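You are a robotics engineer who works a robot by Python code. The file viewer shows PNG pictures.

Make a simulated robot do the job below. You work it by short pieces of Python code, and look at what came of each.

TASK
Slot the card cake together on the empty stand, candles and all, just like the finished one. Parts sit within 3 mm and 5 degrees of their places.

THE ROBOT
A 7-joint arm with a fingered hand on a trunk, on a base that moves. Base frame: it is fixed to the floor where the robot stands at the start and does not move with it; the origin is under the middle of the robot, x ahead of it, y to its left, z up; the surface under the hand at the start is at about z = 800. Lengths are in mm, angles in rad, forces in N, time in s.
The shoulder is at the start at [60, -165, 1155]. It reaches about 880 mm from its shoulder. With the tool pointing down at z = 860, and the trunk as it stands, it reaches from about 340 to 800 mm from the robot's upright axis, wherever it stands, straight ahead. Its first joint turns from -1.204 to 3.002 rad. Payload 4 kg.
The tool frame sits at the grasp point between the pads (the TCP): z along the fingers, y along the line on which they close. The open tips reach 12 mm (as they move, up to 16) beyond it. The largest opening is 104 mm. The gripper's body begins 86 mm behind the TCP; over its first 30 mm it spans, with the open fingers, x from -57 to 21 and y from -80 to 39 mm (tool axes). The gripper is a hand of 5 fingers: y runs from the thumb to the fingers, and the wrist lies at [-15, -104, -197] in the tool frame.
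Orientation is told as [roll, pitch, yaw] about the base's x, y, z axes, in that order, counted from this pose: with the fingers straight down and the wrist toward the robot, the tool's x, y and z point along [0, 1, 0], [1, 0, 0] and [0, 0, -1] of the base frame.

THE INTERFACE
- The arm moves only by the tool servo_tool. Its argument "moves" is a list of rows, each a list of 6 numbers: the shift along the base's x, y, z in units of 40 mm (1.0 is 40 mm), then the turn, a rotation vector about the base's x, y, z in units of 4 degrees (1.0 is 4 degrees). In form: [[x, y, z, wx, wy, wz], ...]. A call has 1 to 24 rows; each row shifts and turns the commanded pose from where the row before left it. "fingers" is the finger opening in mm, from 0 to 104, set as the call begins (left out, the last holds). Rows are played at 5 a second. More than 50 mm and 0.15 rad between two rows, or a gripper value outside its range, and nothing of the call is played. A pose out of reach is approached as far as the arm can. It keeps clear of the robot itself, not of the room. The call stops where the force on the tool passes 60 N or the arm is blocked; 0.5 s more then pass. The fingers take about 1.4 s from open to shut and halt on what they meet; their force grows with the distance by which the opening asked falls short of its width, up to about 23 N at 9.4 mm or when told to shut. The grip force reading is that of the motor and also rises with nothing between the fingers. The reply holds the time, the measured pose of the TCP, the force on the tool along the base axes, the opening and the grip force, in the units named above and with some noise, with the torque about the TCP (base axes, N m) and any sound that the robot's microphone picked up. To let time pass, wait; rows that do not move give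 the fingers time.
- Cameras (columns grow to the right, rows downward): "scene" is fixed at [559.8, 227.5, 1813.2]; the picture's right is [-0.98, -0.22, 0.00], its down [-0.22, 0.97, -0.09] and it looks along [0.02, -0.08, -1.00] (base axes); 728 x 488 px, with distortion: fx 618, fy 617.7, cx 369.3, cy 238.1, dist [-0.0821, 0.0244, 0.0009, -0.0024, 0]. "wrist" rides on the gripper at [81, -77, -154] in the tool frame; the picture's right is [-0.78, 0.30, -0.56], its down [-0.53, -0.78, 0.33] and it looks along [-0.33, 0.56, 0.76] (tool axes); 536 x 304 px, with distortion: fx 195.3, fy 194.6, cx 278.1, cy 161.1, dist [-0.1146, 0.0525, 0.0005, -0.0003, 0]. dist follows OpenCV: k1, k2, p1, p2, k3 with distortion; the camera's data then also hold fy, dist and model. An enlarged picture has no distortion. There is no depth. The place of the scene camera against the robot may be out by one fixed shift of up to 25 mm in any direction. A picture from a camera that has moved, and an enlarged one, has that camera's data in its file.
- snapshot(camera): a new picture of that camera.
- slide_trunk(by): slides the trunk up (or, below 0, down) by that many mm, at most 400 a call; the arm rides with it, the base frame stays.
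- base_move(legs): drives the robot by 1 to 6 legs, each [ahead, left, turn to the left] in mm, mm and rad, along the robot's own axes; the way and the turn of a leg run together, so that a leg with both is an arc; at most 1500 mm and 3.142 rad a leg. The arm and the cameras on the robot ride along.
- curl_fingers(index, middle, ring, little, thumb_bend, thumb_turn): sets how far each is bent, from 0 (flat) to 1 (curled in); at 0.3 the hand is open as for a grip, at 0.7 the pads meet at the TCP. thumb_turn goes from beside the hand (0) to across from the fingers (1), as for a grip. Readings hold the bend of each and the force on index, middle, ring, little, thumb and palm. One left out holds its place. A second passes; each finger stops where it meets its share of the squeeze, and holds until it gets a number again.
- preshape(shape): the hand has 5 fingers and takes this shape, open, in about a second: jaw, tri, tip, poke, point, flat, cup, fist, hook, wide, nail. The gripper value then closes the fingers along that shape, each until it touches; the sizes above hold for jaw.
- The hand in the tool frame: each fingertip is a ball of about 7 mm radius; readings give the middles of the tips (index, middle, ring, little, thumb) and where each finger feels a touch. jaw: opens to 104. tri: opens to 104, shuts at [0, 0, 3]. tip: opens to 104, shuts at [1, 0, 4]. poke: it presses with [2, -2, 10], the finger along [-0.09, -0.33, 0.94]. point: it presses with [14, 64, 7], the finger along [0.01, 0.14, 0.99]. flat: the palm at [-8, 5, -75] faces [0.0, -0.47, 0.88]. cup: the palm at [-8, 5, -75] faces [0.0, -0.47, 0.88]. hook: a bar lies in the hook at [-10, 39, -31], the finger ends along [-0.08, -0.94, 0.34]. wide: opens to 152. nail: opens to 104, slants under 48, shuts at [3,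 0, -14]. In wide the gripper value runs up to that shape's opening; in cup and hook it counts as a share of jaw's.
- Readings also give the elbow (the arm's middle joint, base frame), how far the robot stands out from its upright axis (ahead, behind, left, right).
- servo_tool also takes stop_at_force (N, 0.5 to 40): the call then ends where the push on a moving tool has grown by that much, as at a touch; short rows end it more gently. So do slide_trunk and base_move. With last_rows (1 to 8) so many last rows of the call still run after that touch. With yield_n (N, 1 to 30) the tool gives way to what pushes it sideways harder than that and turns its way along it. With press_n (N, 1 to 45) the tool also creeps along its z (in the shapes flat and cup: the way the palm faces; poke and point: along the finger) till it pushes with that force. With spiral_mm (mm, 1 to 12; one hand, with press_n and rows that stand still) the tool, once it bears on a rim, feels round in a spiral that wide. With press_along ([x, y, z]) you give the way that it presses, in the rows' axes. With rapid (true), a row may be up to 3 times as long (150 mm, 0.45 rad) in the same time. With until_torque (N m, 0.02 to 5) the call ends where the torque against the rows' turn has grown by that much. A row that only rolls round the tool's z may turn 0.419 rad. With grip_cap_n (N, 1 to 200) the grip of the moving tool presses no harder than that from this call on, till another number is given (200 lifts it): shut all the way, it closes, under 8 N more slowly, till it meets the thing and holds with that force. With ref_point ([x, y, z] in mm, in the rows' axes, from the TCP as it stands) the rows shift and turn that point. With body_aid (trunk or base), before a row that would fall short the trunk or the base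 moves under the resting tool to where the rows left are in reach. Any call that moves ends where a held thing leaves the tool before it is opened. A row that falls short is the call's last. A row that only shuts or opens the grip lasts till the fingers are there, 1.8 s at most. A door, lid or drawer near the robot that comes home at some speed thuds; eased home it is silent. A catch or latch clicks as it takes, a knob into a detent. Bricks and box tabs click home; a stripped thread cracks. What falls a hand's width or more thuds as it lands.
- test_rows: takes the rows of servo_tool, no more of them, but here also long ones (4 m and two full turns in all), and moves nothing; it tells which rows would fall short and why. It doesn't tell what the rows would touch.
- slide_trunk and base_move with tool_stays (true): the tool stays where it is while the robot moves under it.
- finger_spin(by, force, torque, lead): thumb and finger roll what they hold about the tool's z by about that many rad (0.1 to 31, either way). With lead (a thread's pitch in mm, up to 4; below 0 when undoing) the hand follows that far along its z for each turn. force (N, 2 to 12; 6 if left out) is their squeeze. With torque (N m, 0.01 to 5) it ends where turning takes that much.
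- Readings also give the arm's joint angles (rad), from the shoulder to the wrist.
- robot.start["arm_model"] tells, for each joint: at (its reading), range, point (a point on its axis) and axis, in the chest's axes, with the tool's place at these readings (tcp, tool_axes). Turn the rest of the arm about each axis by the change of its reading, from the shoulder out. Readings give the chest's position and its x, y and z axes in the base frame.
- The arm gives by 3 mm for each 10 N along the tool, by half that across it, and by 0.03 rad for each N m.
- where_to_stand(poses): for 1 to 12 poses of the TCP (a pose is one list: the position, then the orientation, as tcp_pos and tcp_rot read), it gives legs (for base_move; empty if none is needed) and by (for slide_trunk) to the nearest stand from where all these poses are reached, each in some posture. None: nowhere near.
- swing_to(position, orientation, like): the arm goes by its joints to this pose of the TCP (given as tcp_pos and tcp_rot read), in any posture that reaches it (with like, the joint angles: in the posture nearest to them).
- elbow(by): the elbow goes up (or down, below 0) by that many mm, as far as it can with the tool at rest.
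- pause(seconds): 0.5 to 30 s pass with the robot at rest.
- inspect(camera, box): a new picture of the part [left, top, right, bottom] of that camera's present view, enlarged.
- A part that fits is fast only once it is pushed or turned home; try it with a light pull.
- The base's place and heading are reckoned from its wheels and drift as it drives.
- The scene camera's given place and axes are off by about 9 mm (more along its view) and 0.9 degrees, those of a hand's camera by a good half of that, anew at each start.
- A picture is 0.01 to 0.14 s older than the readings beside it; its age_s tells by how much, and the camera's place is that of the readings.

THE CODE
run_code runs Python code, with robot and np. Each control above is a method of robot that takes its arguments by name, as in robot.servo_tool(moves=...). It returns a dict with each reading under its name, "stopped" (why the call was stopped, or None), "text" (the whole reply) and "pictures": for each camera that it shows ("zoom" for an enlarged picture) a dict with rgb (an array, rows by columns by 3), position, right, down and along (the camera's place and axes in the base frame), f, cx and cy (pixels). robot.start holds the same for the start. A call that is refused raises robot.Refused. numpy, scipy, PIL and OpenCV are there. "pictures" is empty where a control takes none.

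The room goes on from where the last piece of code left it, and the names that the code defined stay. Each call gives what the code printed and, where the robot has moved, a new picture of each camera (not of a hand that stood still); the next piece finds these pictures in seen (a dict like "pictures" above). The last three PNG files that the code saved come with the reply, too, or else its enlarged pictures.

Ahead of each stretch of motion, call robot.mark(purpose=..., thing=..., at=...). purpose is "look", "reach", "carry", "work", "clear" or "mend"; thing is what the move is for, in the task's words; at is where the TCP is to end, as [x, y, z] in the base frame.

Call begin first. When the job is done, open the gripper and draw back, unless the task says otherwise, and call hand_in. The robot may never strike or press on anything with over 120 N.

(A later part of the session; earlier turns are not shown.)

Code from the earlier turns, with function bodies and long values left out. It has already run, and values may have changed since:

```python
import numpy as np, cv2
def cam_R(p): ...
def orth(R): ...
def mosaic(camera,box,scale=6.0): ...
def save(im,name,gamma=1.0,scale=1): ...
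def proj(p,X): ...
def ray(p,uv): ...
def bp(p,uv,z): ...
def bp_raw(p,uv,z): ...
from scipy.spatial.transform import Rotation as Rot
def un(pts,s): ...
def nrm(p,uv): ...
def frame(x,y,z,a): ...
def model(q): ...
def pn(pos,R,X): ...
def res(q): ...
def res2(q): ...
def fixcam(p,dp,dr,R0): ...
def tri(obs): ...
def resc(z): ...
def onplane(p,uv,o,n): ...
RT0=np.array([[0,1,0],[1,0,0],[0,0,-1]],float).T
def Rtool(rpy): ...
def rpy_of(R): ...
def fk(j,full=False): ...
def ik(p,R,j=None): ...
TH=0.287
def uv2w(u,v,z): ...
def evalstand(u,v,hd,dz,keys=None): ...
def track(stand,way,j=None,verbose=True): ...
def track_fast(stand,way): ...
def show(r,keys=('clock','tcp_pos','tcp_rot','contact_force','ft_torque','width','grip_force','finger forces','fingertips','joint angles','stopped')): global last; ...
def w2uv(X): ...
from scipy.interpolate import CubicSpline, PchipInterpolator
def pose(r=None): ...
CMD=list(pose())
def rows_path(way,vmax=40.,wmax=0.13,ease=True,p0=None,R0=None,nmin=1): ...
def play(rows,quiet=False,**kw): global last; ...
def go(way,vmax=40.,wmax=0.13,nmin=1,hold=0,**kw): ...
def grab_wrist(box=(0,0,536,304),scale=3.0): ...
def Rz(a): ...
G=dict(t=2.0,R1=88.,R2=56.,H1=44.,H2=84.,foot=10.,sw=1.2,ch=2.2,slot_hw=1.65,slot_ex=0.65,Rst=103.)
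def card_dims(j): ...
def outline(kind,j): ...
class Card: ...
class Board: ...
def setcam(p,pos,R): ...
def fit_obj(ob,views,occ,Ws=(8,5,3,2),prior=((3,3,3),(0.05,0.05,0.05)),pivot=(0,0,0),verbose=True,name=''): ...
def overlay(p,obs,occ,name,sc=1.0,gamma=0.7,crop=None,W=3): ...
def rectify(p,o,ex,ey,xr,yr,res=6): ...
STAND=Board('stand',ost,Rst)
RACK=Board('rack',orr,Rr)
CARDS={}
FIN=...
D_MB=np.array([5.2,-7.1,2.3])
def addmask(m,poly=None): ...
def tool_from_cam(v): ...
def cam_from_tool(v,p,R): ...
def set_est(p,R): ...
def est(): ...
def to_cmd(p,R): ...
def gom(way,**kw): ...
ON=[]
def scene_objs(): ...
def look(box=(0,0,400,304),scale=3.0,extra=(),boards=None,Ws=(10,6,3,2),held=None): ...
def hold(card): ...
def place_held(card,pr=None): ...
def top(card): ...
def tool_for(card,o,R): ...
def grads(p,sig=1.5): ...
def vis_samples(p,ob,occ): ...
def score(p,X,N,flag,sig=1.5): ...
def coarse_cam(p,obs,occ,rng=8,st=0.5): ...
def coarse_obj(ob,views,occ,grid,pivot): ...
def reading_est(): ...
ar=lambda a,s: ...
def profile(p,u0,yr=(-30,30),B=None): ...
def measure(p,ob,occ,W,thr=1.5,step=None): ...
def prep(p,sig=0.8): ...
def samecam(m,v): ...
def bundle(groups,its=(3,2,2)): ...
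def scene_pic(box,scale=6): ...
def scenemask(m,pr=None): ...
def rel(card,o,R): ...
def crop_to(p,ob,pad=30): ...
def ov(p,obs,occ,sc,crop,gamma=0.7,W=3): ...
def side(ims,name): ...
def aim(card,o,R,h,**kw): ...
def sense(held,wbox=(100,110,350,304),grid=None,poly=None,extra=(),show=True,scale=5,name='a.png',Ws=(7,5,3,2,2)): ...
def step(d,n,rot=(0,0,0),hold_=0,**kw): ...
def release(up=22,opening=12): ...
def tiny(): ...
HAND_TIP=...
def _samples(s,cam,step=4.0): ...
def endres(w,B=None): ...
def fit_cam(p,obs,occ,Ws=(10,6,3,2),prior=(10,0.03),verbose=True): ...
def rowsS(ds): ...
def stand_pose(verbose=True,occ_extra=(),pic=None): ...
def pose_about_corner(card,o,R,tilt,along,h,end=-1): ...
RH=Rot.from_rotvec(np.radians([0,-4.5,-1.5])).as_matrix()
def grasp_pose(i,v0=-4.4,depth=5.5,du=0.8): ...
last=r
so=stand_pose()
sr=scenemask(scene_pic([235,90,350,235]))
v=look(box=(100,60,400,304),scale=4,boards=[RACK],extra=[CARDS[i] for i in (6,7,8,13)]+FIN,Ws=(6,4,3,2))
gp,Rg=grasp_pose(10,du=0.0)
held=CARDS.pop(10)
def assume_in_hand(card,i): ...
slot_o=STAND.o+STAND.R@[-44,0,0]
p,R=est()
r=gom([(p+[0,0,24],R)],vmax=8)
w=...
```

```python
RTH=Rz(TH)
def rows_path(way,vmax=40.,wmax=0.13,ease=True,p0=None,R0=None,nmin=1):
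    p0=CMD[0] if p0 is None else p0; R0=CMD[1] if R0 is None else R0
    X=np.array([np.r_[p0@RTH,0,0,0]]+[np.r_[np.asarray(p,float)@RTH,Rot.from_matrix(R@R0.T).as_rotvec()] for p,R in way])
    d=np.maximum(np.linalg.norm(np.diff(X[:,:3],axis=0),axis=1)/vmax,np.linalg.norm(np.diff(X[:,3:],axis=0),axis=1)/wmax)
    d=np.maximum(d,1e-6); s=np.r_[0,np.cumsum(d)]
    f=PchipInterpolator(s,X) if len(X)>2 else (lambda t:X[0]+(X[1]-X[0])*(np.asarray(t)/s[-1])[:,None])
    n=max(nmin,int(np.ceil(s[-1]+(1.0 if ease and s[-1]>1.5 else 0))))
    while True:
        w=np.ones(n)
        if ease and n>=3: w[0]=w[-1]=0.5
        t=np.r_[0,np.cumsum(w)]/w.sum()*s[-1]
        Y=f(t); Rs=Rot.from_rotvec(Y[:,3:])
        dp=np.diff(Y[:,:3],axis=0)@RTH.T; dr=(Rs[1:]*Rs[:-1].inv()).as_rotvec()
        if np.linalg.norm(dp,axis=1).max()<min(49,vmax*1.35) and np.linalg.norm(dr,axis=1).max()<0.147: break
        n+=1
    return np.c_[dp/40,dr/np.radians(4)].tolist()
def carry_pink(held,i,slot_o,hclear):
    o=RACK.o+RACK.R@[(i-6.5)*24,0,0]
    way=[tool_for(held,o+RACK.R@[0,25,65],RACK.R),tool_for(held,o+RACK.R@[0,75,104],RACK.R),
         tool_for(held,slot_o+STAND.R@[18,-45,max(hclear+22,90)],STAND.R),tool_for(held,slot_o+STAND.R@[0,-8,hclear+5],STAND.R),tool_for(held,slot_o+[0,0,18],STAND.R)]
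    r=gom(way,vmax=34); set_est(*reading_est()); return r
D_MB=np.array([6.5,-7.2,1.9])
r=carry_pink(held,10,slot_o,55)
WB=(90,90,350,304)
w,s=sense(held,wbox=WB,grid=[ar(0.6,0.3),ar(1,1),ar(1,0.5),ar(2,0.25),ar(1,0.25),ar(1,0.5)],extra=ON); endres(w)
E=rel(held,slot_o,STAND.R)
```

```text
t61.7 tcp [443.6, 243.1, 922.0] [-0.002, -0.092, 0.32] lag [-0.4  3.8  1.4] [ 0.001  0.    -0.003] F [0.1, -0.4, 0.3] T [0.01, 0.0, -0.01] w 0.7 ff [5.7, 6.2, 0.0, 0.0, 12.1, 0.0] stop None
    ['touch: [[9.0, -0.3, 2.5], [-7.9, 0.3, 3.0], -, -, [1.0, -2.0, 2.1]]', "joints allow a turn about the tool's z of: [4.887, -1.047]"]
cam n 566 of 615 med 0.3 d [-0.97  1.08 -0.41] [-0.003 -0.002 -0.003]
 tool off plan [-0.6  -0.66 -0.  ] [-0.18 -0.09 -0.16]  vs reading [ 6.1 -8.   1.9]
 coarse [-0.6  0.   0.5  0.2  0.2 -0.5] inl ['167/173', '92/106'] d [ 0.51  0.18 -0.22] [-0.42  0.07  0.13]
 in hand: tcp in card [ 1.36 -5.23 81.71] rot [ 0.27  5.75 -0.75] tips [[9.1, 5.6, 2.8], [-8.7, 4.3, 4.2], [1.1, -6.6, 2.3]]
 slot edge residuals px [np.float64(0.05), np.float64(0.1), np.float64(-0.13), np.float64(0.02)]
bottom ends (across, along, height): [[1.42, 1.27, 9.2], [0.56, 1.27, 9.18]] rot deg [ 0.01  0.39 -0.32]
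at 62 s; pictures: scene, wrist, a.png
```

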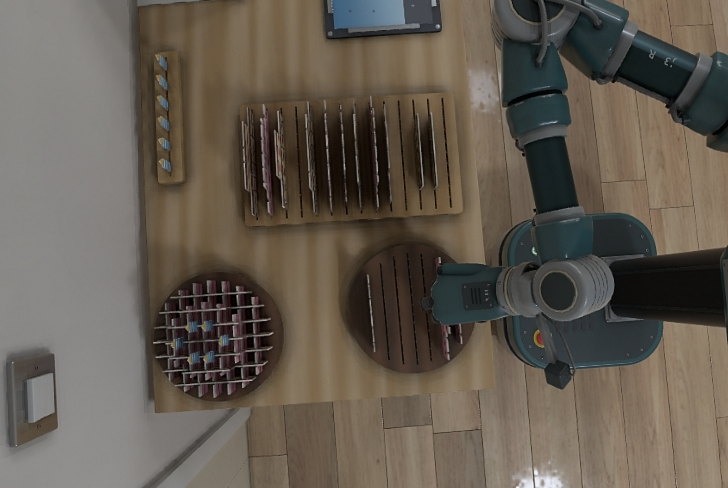

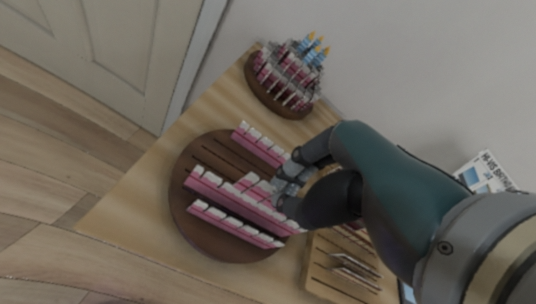

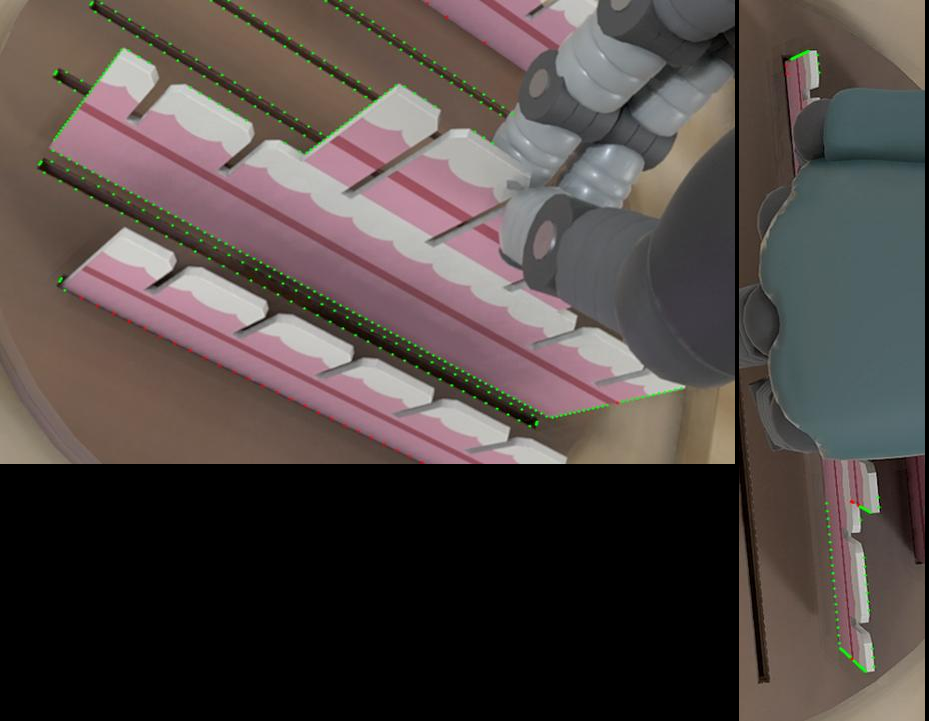

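```python
def _samples(s,cam,step=4.0):
    A=[]; hw=G['slot_hw'] if s.kind=='stand' else 1.72
    for k,(u,L) in enumerate(s.slots()):
        if k not in s.skip:
            for y in np.linspace(-L+2,L-2,int(2*L/step)):
                for sg in (1,-1): A.append([u+sg*hw,y,0,0,1,0,sg,0,0,1])
        for sg in (1,-1):
            for dx in (-0.4,0,0.4): A.append([u+dx,sg*L,0,1,0,0,0,sg,0,2])
    return np.array(A,float)
Board.samples=_samples; STAND.skip=[0,6]
def refit_on(views,cards=None):
    for c_ in cards or ON:
        pr=((0.15,0.4,1),(0.003,0.03,0.002)) if c_.kind=='P' else ((1,1,3),(0.03,0.03,0.02))
        fit_obj(c_,views,scene_objs()+([held] if held not in ON else []),Ws=(4,3,2),prior=pr,verbose=False)
        R=STAND.R if c_.kind!='B' else STAND.R@Rz(-np.pi/2)
        print(' ',c_.kind,((c_.o-STAND.o)@STAND.R).round(2),np.degrees(Rot.from_matrix(R.T@c_.R).as_rotvec()).round(2))
for c_,u in zip(ON,(66,-66)): c_.o=STAND.o+STAND.R@[u,0,0]; c_.R=STAND.R.copy()
refit_on([w,so])
r=gom([pose_about_corner(held,slot_o,STAND.R,0.8,0.2,1.5)],vmax=3,wmax=0.02)
w,s=sense(held,wbox=WB,extra=ON,scale=6); endres(w)
E=rel(held,slot_o,STAND.R)
```

```text
P [65.86  0.05 -0.1 ] [ 0.25 -0.06  0.08]
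  P [-66.23  -0.37  -0.09] [ 0.08  0.15 -0.15]
t62.8 tcp [441.3, 239.4, 915.1] [0.007, -0.098, 0.325] lag [-1.9  2.8  1.2] [-0.004 -0.    -0.002] F [-0.5, 0.0, -0.8] T [0.0, -0.02, -0.01] w 0.7 ff [5.8, 6.2, 0.1, 0.0, 12.1, 0.0] stop None
    ['touch: [[8.8, 0.2, 3.1], [-8.4, 0.6, 2.8], -, -, [1.2, -2.9, 2.3]]', "joints allow a turn about the tool's z of: [4.887, -1.047]"]
cam n 464 of 492 med 0.17 d [-0.61  0.58 -0.93] [-0.004 -0.002  0.004]
 tool off plan [-0.47  0.52 -0.52] [-0.27 -0.01  0.2 ]  vs reading [ 7.  -6.7  1.6]
 card inl ['166/173', '60/87'] d [ 0.07  0.01 -0.07] [-0.01  0.07 -0.03]
 in hand: tcp in card [ 1.29 -5.25 81.78] rot [ 0.26  5.82 -0.78] tips [[9.1, 5.6, 2.8], [-8.7, 4.3, 4.2], [1.1, -6.6, 2.3]]
 slot edge residuals px [np.float64(0.07), np.float64(0.02), np.float64(0.11), None]
bottom ends (across, along, height): [[-0.75, 0.27, 2.63], [-0.29, 0.27, 1.26]] rot deg [0.52 0.06 0.17]
at 63 s; pictures: scene, wrist, a.png
```

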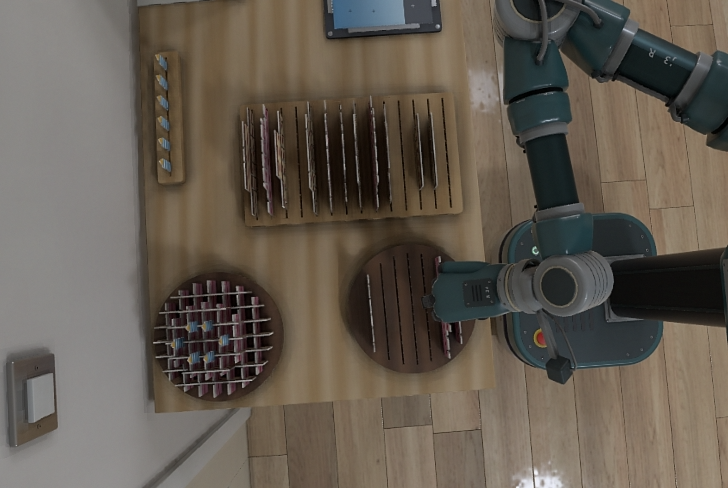

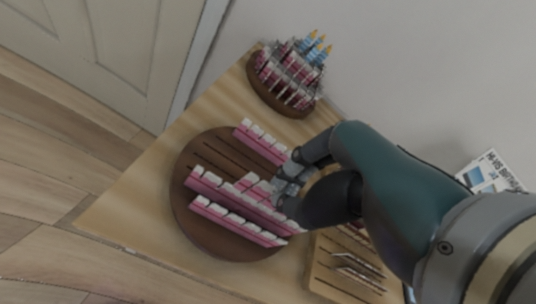

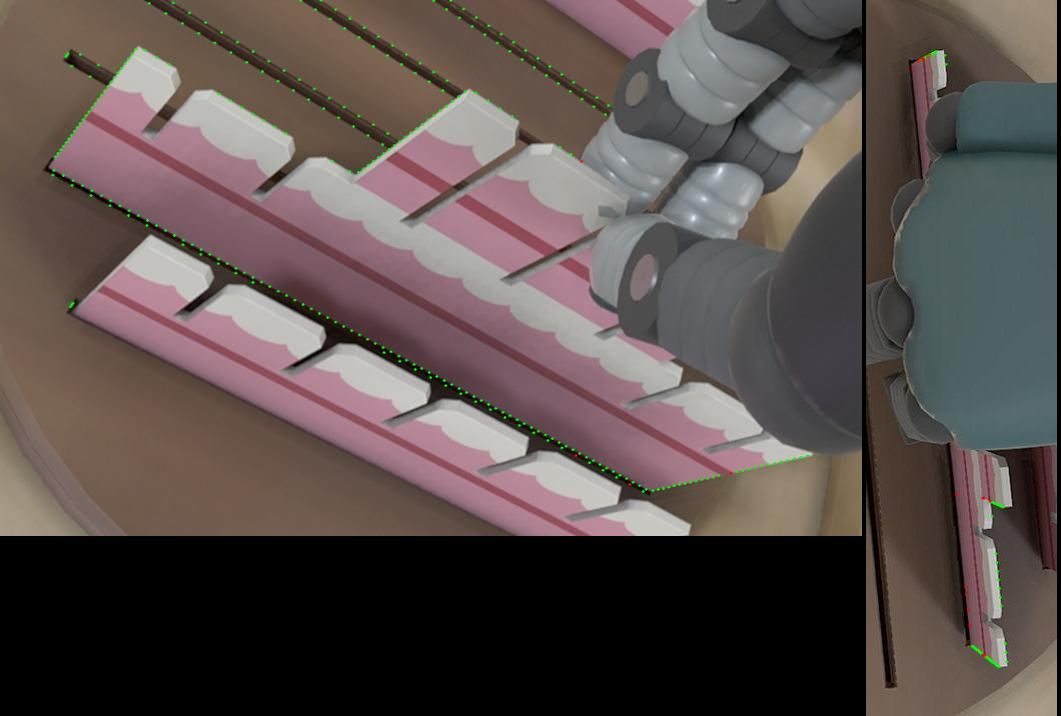

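```python
def insert1(held,slot_o,tilt=0.6,down=(-2.0,-4.5)):
    h=min(rel(held,slot_o,STAND.R)[:,2])
    way=[pose_about_corner(held,slot_o,STAND.R,tilt,0.05,h-0.4),pose_about_corner(held,slot_o,STAND.R,tilt,-0.1,down[0]),pose_about_corner(held,slot_o,STAND.R,tilt*0.6,-0.15,down[1])]
    r=gom(way,vmax=1.0,wmax=0.01,stop_at_force=2.5)
    if r['stopped']: set_est(*reading_est())
    held.zmin=823.
    return r
r=insert1(held,slot_o)
w,s=sense(held,wbox=WB,extra=ON,scale=6); endres(w)
E=rel(held,slot_o,STAND.R)
```

```text
bottom ends (across, along, height): [[-0.75, 0.27, 2.63], [-0.29, 0.27, 1.26]] rot deg [0.52 0.06 0.17]
t64.8 tcp [442.5, 239.0, 909.7] [0.011, -0.098, 0.323] lag [-1.1  2.4  1.7] [ 0.002  0.003 -0.001] F [0.1, 0.7, -0.3] T [0.0, -0.01, 0.03] w 1.9 ff [5.5, 7.0, 0.0, 0.0, 12.6, 0.0] stop None
    ['touch: [[9.0, -0.3, 1.7], [-10.1, 0.2, 2.7], -, -, [0.5, -1.6, 1.9]]', "joints allow a turn about the tool's z of: [4.887, -1.047]"]
cam n 434 of 486 med 0.13 d [ 0.32 -0.29  1.4 ] [ 0.004  0.003 -0.003]
 tool off plan [ 0.65 -1.18  0.9 ] [ 0.25  0.08 -0.18]  vs reading [ 7.2 -7.2  1.9]
 card inl ['88/92', '65/85'] d [ 0.22 -0.1   0.2 ] [ 0.44  0.63 -0.04]
 in hand: tcp in card [ 1.03 -5.13 81.57] rot [ 0.7   6.45 -0.83] tips [[9.1, 5.6, 2.8], [-10.2, 4.9, 2.8], [1.1, -6.6, 2.3]]
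 slot edge residuals px [np.float64(0.03), np.float64(0.01), np.float64(0.13), None]
bottom ends (across, along, height): [[0.1, -0.36, -1.43], [-0.49, -0.33, -4.22]] rot deg [ 1.05  0.71 -0.22]
at 65 s; pictures: scene, wrist, a.png
```

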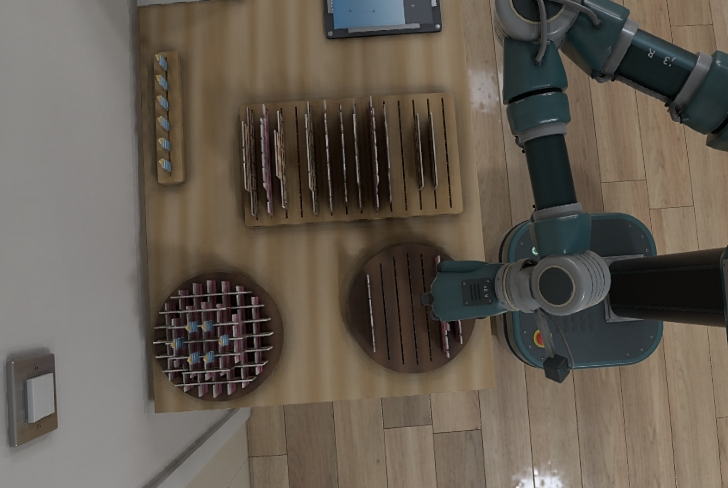

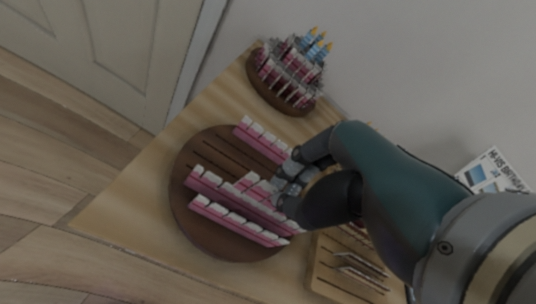

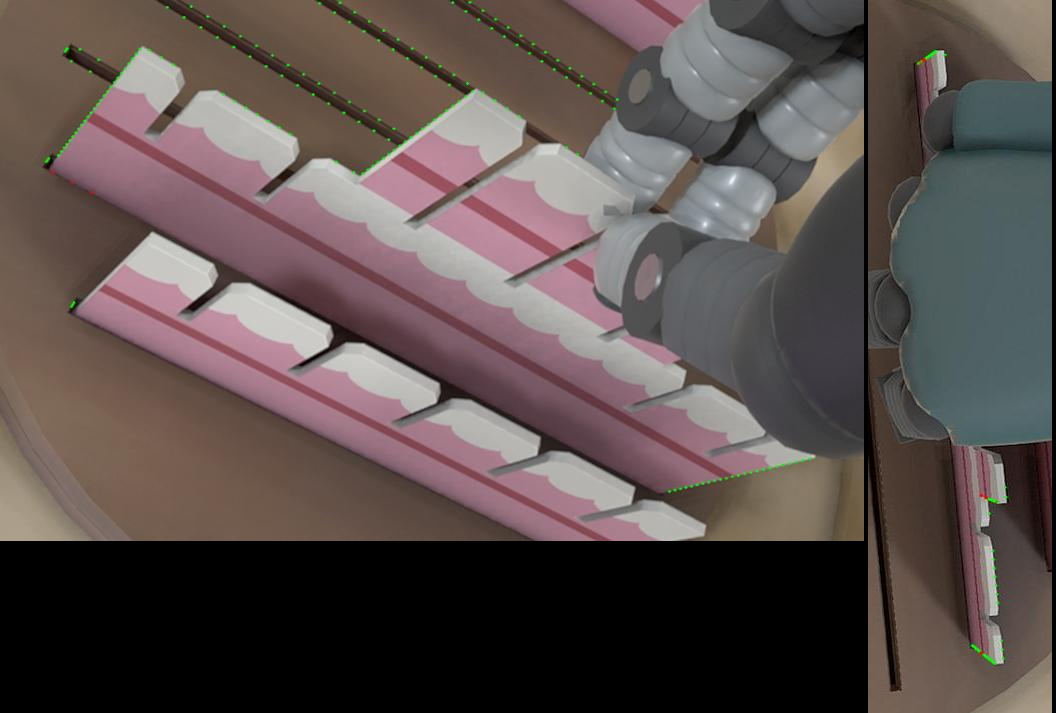

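```python
def insert2(held,slot_o):
    E=rel(held,slot_o,STAND.R); h=E[1,2]
    way=[pose_about_corner(held,slot_o,STAND.R,0.1,-0.2,min(h-1.0,-5.5)),pose_about_corner(held,slot_o,STAND.R,0,-0.1,-10.0)]
    r=gom(way,vmax=1.6,wmax=0.01,stop_at_force=3)
    if r['stopped']: set_est(*reading_est())
    return r
r=insert2(held,slot_o)
w,s=sense(held,wbox=WB,extra=ON,scale=5); endres(w)
E=rel(held,slot_o,STAND.R)
```

```text
bottom ends (across, along, height): [[0.1, -0.36, -1.43], [-0.49, -0.33, -4.22]] rot deg [ 1.05  0.71 -0.22]
t66.3 tcp [440.6, 241.3, 902.8] [-0.009, -0.113, 0.323] lag [-1.6  3.2  1.9] [ 0.002 -0.    -0.007] F [1.1, -0.4, 0.6] T [-0.02, -0.02, 0.02] w 1.9 ff [5.5, 6.9, 0.0, 0.1, 12.5, 0.0] stop None
    ['touch: [[9.2, 0.3, 2.1], [-9.6, 0.0, 2.8], -, -, [0.7, -1.4, 2.5]]', "joints allow a turn about the tool's z of: [4.887, -1.222]"]
cam n 422 of 445 med 0.23 d [-0.13  0.16  0.22] [ 0.002 -0.001 -0.003]
 tool off plan [-0.78  0.76  0.21] [ 0.11 -0.08 -0.18]  vs reading [ 6.7 -7.5  2. ]
 card inl ['80/84', '56/69'] d [ 0.04 -0.13 -0.  ] [-0.27 -0.24  0.02]
 in hand: tcp in card [ 1.   -5.01 81.58] rot [ 0.43  6.21 -0.8 ] tips [[9.1, 5.6, 2.8], [-10.2, 4.9, 2.8], [1.1, -6.6, 2.3]]
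 slot edge residuals px [np.float64(-0.06), np.float64(0.06), np.float64(-0.07), None]
bottom ends (across, along, height): [[0.01, 0.28, -10.02], [-0.44, 0.29, -9.59]] rot deg [-0.16 -0.32 -0.17]
at 66 s; pictures: scene, wrist, a.png
```

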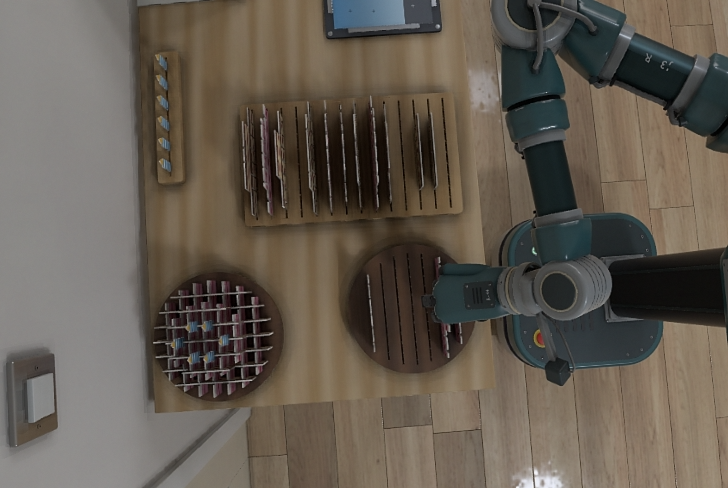

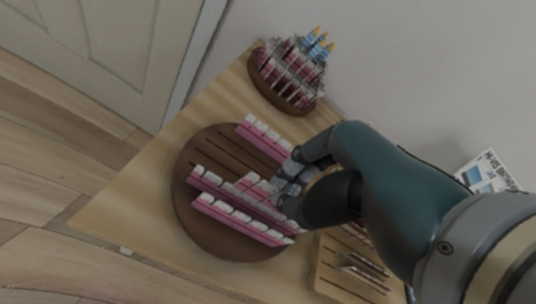

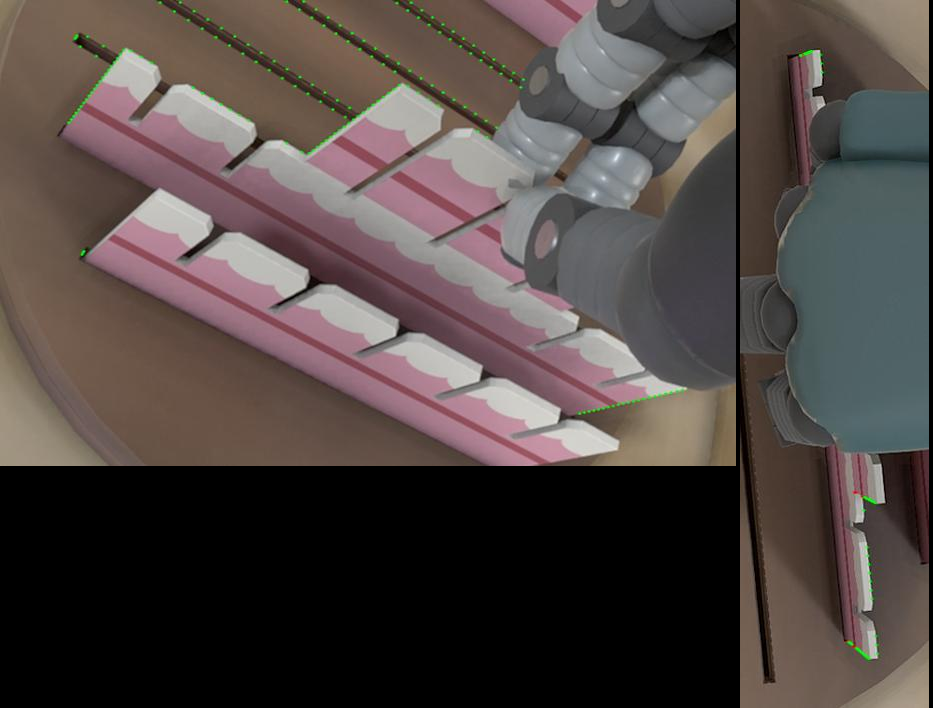

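```python
RH=Rot.from_rotvec(np.radians([0,-5.2,0.0])).as_matrix()
def let_go(held,slot_o,slot_R,thing,du=0.0,opening=9):
    p,R=est()
    robot.mark(purpose='clear',thing=thing,at=(p+[0,0,22]-D_MB).tolist())
    rows=rowsS([(du*0.5,0,0),(du*0.5,0,0)])+rows_path([to_cmd(p+[0,0,22],R)],vmax=10)
    r=play(rows,fingers=opening)
    held.o=slot_o.copy(); held.R=slot_R.copy(); held.zmin=823.; ON.append(held)
    if held.kind=='P': STAND.skip.append(int(round(((slot_o-STAND.o)@STAND.R)[0]/22))+3)
def rack_look():
    near=[c for c in CARDS.values()]
    return look(box=(100,60,400,304),scale=4,boards=[RACK,STAND],extra=near+FIN,Ws=(7,4,3,2))
def reach_card(i,thing,du=-0.6,v0=-4.4,depth=5.5,via_up=20,opening=10):
    gp,Rg=grasp_pose(i,v0=v0,du=du,depth=depth)
    robot.mark(purpose='reach',thing=thing,at=(gp-D_MB).tolist())
    p,R=est(); zt=max(p[2]+8,935)
    d=gp-p; d[2]=0; d/=np.linalg.norm(d)
    Rm=Rot.from_rotvec(Rot.from_matrix(Rg@R.T).as_rotvec()*0.12).as_matrix()@R
    r=gom([(np.r_[(p+d*22)[:2],zt],Rm),(np.r_[(gp-d*25)[:2],max(zt,gp[2]+35)],Rg),(gp+[0,0,19],Rg)],**({} if opening is None else dict(fingers=opening)))
    set_est(*reading_est())
    so=stand_pose(); refit_on([so],ON[-2:])
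    v=rack_look(); c=CARDS[i]
    fit_obj(c,[v],scene_objs(),Ws=(4,3,2),prior=((0.2,2,0.3),(0.003,0.03,0.003)),name='target')
    print('   ',((c.o-RACK.o)@RACK.R-[(i-6.5)*24,0,0]).round(2),np.degrees(Rot.from_matrix(RACK.R.T@c.R).as_rotvec()).round(2),'tips',[last['fingertips'][k] for k in (0,1,4)])
    gp,Rg=grasp_pose(i,v0=v0,du=du,depth=depth)
    r=gom([(gp+[0,0,12],Rg),(gp,Rg)],vmax=4,stop_at_force=3)
    if r['stopped']: set_est(*reading_est())
    v=rack_look(); print('off target',((est()[0]-gp)@RACK.R).round(2))
    overlay(v,[c],scene_objs(),'a.png',1.0,crop=(250,300,1100,850))
    return v
let_go(held,slot_o,STAND.R,'tall pink card')
v=reach_card(12,'tall pink card',opening=None)
```

```text
t68.5 tcp [441.1, 241.9, 924.3] [-0.009, -0.113, 0.323] lag [-1.1  3.8  1.4] [ 0.002 -0.    -0.007] F [0.3, 0.5, -0.9] T [-0.04, -0.03, 0.03] w 7.7 ff [0.0, 0.0, 0.0, 0.1, 0.0, 0.0] stop None
    ["joints allow a turn about the tool's z of: [4.887, -1.047]"]
t71.2 tcp [758.6, 75.7, 916.6] [-0.002, -0.089, 0.29] lag [ 0.2  1.4 -0.2] [-0.002 -0.001 -0.005] F [-0.7, 0.5, 0.2] T [-0.05, 0.01, -0.02] w 7.7 ff [0.1, 0.0, 0.0, 0.0, 0.1, 0.0] stop None
    ["joints allow a turn about the tool's z of: [1.92, -0.175]"]
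stand coarse [ 0.6 -0.3  0.   0.   0.  -0. ] inl ['182/220'] d [-0.6   0.28  0.  ] [ 0. -0.  0.]
stand moved since start [-0.17  1.25 -0.  ] [ 0.   -0.   -0.58]
  P [-66.24  -0.38  -0.25] [ 0.13  0.14 -0.13]
  P [-43.91   0.27   0.19] [ 0.01 -0.14 -0.07]
cam n 1107 of 1137 med 0.34 d [-0.77 -0.92  0.25] [-0.002  0.003  0.001]
target inl ['64/67'] d [0.03 0.   0.  ] [ 0.02 -0.01 -0.04]
    [-0.02 -0.35 -1.92] [-0.03 -1.9  -0.05] tips [[8.6, 11.2, 4.1], [-8.9, 11.8, 4.9], [-0.3, -13.0, 3.5]]
t73.0 tcp [757.5, 77.9, 900.2] [0.008, -0.096, 0.291] lag [-0.5  1.1  0.3] [ 0.005 -0.001  0.001] F [0.4, -0.6, -0.8] T [0.04, -0.01, -0.02] w 7.7 ff [0.1, 0.0, 0.1, 0.1, 0.0, 0.0] stop None
    ["joints allow a turn about the tool's z of: [1.92, -0.175]"]
cam n 997 of 1025 med 0.34 d [-0.8  -0.8   0.71] [ 0.005 -0.004  0.004]
off target [0.08 0.5  0.83]
at 73 s; pictures: scene, wrist, a.png
```

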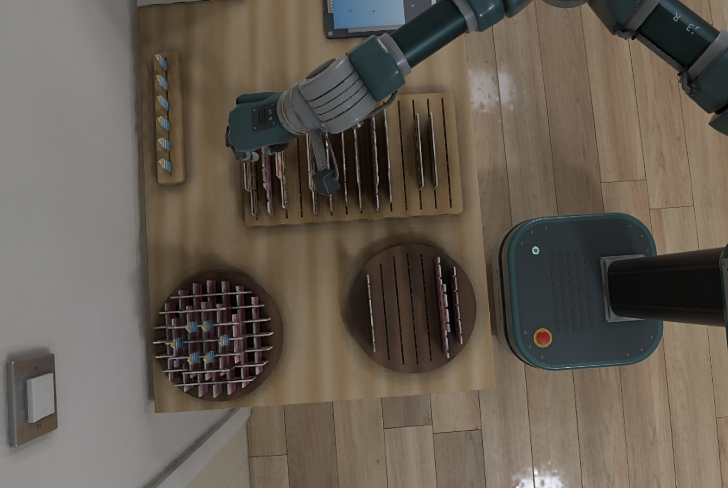

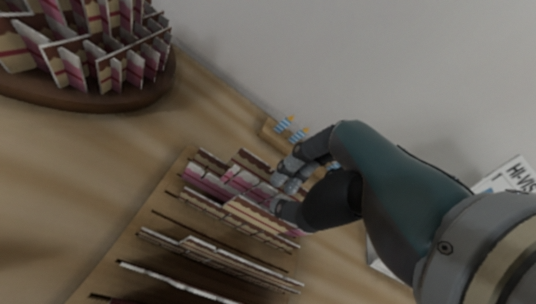

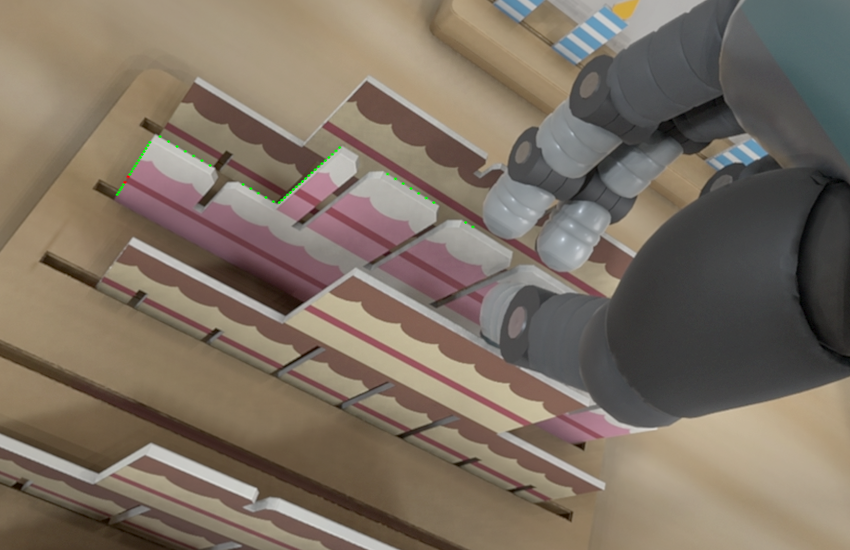

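```python
def pinch(i):
    r=play([[0]*6]*3,fingers=0,grip_cap_n=15); 
    h=CARDS.pop(i); h.zmin=None; assume_in_hand(h,i)
    # the pinch sets lean and yaw by itself
    return h
def carry_pink(held,i,slot_o,thing='tall pink card'):
    robot.mark(purpose='carry',thing=thing,at=(tool_for(held,slot_o,STAND.R)[0]-D_MB).tolist())
    o=held.o.copy(); o[2]=RACK.o[2]
    r1=rows_path([to_cmd(est()[0]+[0,0,17],est()[1])],vmax=9,ease=False,nmin=2); r1=[(np.array(r1).sum(0)*k).tolist() for k in (0.15,0.33,0.52)]
    p0=CMD[0]+[0,0,17]
    way=[tool_for(held,o+RACK.R@[0,22,65],RACK.R),tool_for(held,o+RACK.R@[0,72,104],RACK.R),
         tool_for(held,slot_o+STAND.R@[18,-45,92],STAND.R),tool_for(held,slot_o+STAND.R@[2,-8,62],STAND.R),tool_for(held,slot_o+[0,0,18],STAND.R)]
    r=play(r1+rows_path([to_cmd(*x) for x in way],vmax=34,p0=p0)); set_est(*reading_est()); return r
held=pinch(12); slot_o=STAND.o+STAND.R@[-22,0,0]
r=carry_pink(held,12,slot_o)
GR=[ar(1,0.5),ar(1,1),ar(1,0.5),ar(3,0.3),ar(2.4,0.3),ar(2.4,0.4)]
w,s=sense(held,wbox=WB,grid=GR,extra=ON); endres(w)
E=rel(held,slot_o,STAND.R)
```

```text
t74.5 tcp [756.0, 80.0, 902.0] [0.004, -0.097, 0.29] lag [-2.   3.2  2.1] [ 0.001 -0.003 -0.001] F [0.5, 0.1, 0.5] T [0.0, 0.0, 0.01] w 0.2 ff [6.9, 6.7, 0.0, 0.1, 13.5, 0.0] stop None
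    ['mean force: [0.14, -0.22, 0.16]', 'touch: [[7.8, 1.2, 3.8], [-8.6, 2.4, 3.1], -, -, [0.5, -0.5, 2.1]]', "joints allow a turn about the tool's z of: [1.92, -0.175]"]
t79.1 tcp [459.5, 246.9, 923.0] [0.003, -0.095, 0.313] lag [-2.  -0.2  0.9] [-0.    -0.001 -0.001] F [-0.4, 0.6, -0.4] T [0.0, -0.01, -0.02] w 0.2 ff [7.5, 6.6, 0.0, 0.0, 14.1, 0.0] stop None
    ['touch: [[8.9, 0.8, 3.6], [-9.4, 2.1, 2.9], -, -, [0.3, -0.1, 2.7]]', "joints allow a turn about the tool's z of: [4.887, -1.047]"]
cam n 507 of 534 med 0.36 d [-0.43  0.28 -0.29] [-0.002 -0.001  0.   ]
 tool off plan [ 0.93  0.09 -0.1 ] [-0.14  0.01  0.02]  vs reading [ 7.4 -6.8  1.8]
 coarse [-1.   0.   1.   3.   0.6  2.4] inl ['129/131', '83/112'] d [ 0.16 -0.2   0.29] [ 0.22 -0.26  0.6 ]
 in hand: tcp in card [ 0.   -3.56 82.39] rot [3.11 5.81 2.6 ] tips [[9.2, 5.0, 4.1], [-8.4, 7.4, 2.7], [-0.4, -4.7, 1.9]]
 slot edge residuals px [np.float64(0.0), np.float64(0.04), np.float64(-0.3), np.float64(0.29)]
bottom ends (across, along, height): [[-6.51, 3.7, 14.21], [2.21, 4.17, 5.22]] rot deg [3.02 0.39 2.95]
at 79 s; pictures: scene, wrist, a.png
```

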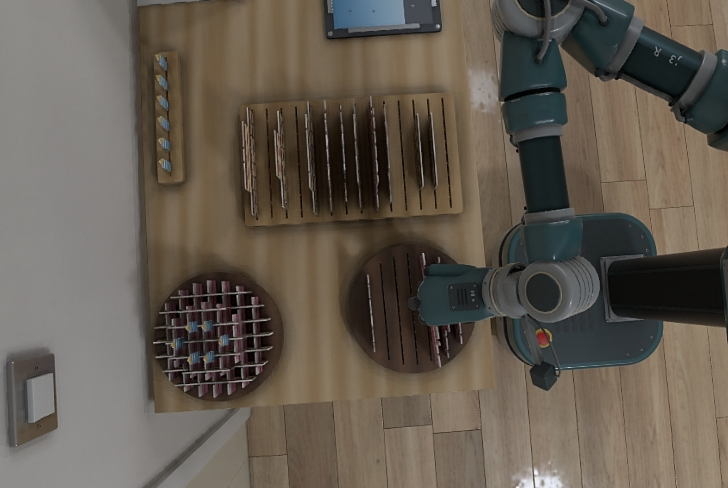

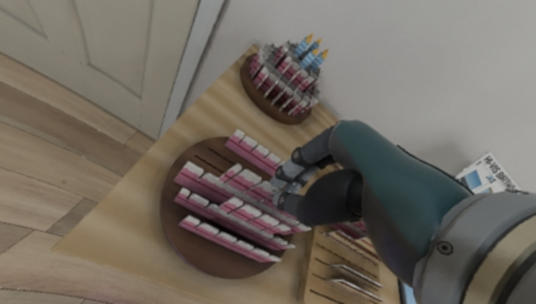

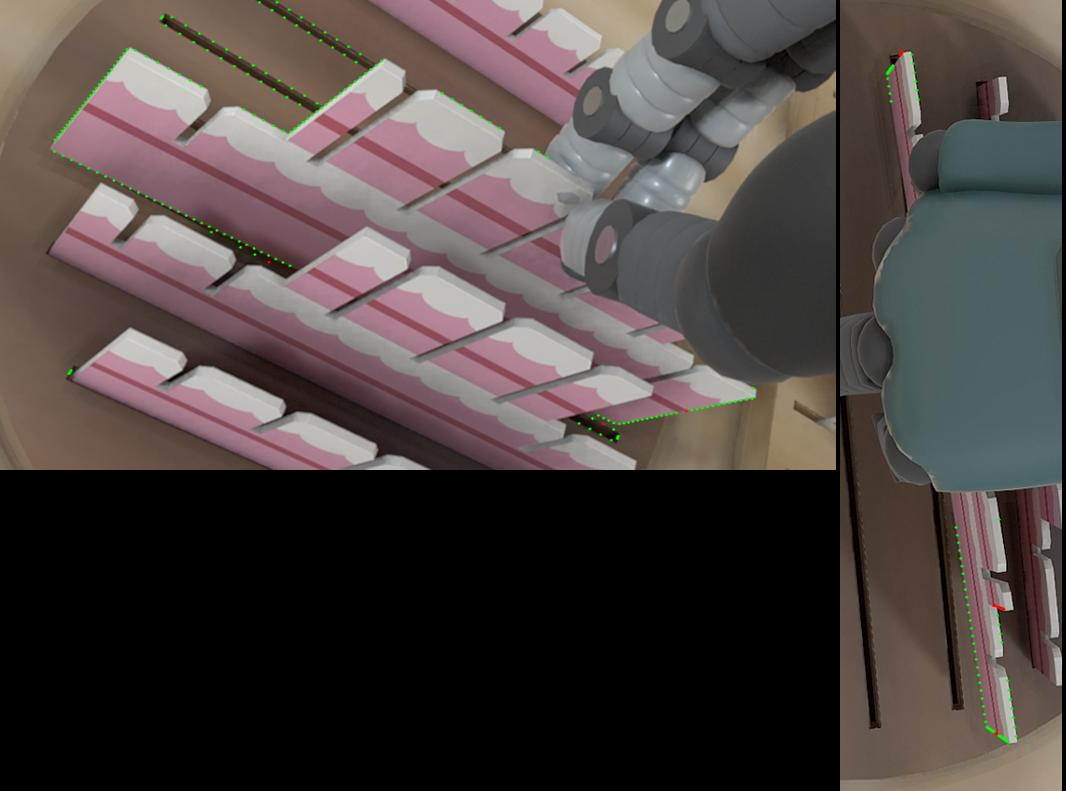

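```python
def reset_on():
    for c_ in ON:
        if c_.kind=='P':
            loc=(c_.o-STAND.o)@STAND.R; lean=Rot.from_matrix(STAND.R.T@c_.R).as_rotvec()[1]
            c_.o=STAND.o+STAND.R@[round(loc[0]/22)*22,np.clip(loc[1],-0.3,0.3),0]; c_.R=STAND.R@Rot.from_rotvec([0,lean,0]).as_matrix()
def refit_on(views,cards=None,verbose=True):
    reset_on()
    for c_ in cards or ON:
        pr=((0.05,0.15,0.5),(0.0005,0.03,0.0003)) if c_.kind=='P' else ((1,1,3),(0.03,0.03,0.02))
        fit_obj(c_,views,scene_objs()+([held] if held not in ON else []),Ws=(4,3,2),prior=pr,verbose=False)
        R=STAND.R if c_.kind!='B' else STAND.R@Rz(-np.pi/2)
        if verbose: print(' ',c_.kind,((c_.o-STAND.o)@STAND.R).round(2),np.degrees(Rot.from_matrix(R.T@c_.R).as_rotvec()).round(2))
refit_on([w,s])
r=gom([pose_about_corner(held,slot_o,STAND.R,0.7,0.2,2.0)],vmax=3,wmax=0.02)
w,s=sense(held,wbox=WB,extra=ON,scale=6); endres(w)
E=rel(held,slot_o,STAND.R)
```

```text
P [66.   -0.02  0.04] [ 0.01 -0.36 -0.  ]
  P [-66.2   -0.45   0.18] [ 0.    0.1  -0.21]
  P [-44.     0.29   0.14] [ 0.   -0.1  -0.16]
t80.5 tcp [462.9, 249.1, 917.9] [-0.034, -0.099, 0.268] lag [0.2 1.6 2.2] [0.002 0.003 0.002] F [-0.8, -0.4, 0.4] T [-0.01, 0.02, -0.01] w 0.2 ff [7.5, 6.7, 0.1, 0.0, 14.0, 0.0] stop None
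    ['touch: [[8.7, 0.1, 5.0], [-8.6, 2.1, 3.3], -, -, [-0.1, 0.0, 2.5]]', "joints allow a turn about the tool's z of: [4.887, -1.222]"]
cam n 552 of 563 med 0.21 d [-0.19 -0.39  2.08] [0.002 0.003 0.   ]
 tool off plan [1.57 1.56 1.59] [0.17 0.12 0.02]  vs reading [ 6.2 -6.7  2.1]
 card inl ['127/131', '88/116'] d [ 0.25 -0.09 -0.3 ] [0.08 0.16 0.04]
 in hand: tcp in card [-0.26 -3.46 82.69] rot [3.2  5.97 2.64] tips [[9.2, 5.0, 4.1], [-8.4, 7.4, 2.7], [-0.4, -4.7, 1.9]]
 slot edge residuals px [np.float64(0.08), np.float64(0.03), np.float64(0.08), np.float64(0.4)]
bottom ends (across, along, height): [[1.29, 2.06, 5.77], [1.46, 2.09, 2.93]] rot deg [0.96 0.28 0.06]
at 81 s; pictures: scene, wrist, a.png
```

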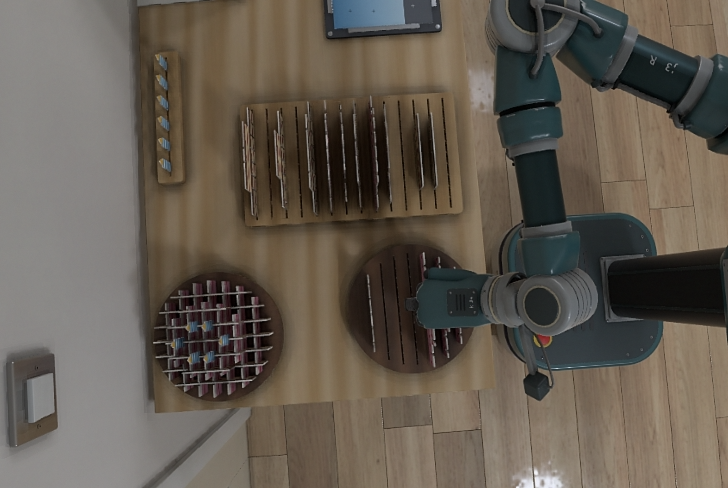

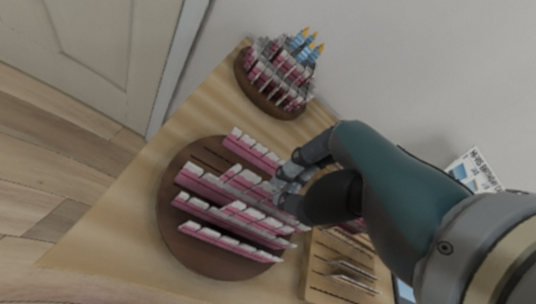

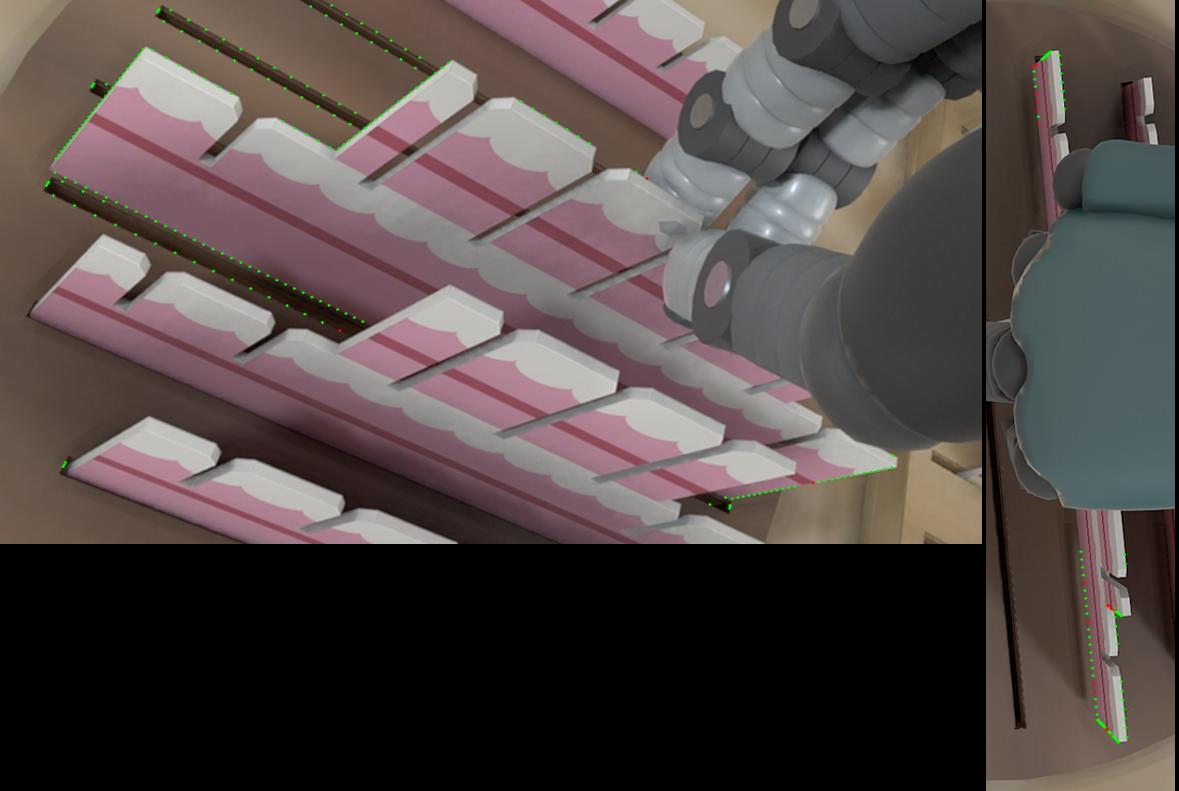

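```python
def hover(held,slot_o,h1,tilt=0.7,along=0.1,vmax=2.5):
    h=rel(held,slot_o,STAND.R)[1,2]
    r=gom([pose_about_corner(held,slot_o,STAND.R,tilt,along,h1+(h-h1)*0.6),pose_about_corner(held,slot_o,STAND.R,tilt,along,h1)],vmax=vmax,wmax=0.02,nmin=3)
    return r
hover(held,slot_o,0.9)
w,s=sense(held,wbox=WB,extra=ON,scale=6); endres(w)
E=rel(held,slot_o,STAND.R)
```

```text
bottom ends (across, along, height): [[1.29, 2.06, 5.77], [1.46, 2.09, 2.93]] rot deg [0.96 0.28 0.06]
t81.4 tcp [460.0, 246.7, 915.1] [-0.042, -0.107, 0.26] lag [-1.4  1.3  1.8] [-0.001 -0.001 -0.006] F [0.4, -0.5, -0.4] T [-0.02, 0.0, -0.01] w 0.2 ff [8.0, 6.2, 0.0, 0.0, 14.2, 0.0] stop None
    ['touch: [[8.8, -0.4, 3.0], [-8.3, 2.0, 3.8], -, -, [-0.1, -0.5, 2.8]]', "joints allow a turn about the tool's z of: [4.887, -1.222]"]
cam n 550 of 568 med 0.22 d [-0.47  1.6  -0.59] [-0.003 -0.003 -0.007]
 tool off plan [-0.2  -0.41 -0.02] [-0.23 -0.12 -0.39]  vs reading [ 7.7 -6.8  2.5]
 card inl ['84/132', '69/124'] d [ 0.43 -0.36 -2.65] [0.63 0.   0.42]
 in hand: tcp in card [-0.69 -3.03 85.34] rot [3.85 5.97 3.02] tips [[9.2, 5.0, 4.1], [-8.1, 7.3, 3.9], [-0.4, -6.5, 3.2]]
 slot edge residuals px [np.float64(0.07), np.float64(0.03), np.float64(0.24), None]
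bottom ends (across, along, height): [[0.38, -0.07, 0.95], [0.48, -0.03, -2.34]] rot deg [ 1.11 -0.12  0.03]
at 81 s; pictures: scene, wrist, a.png
```

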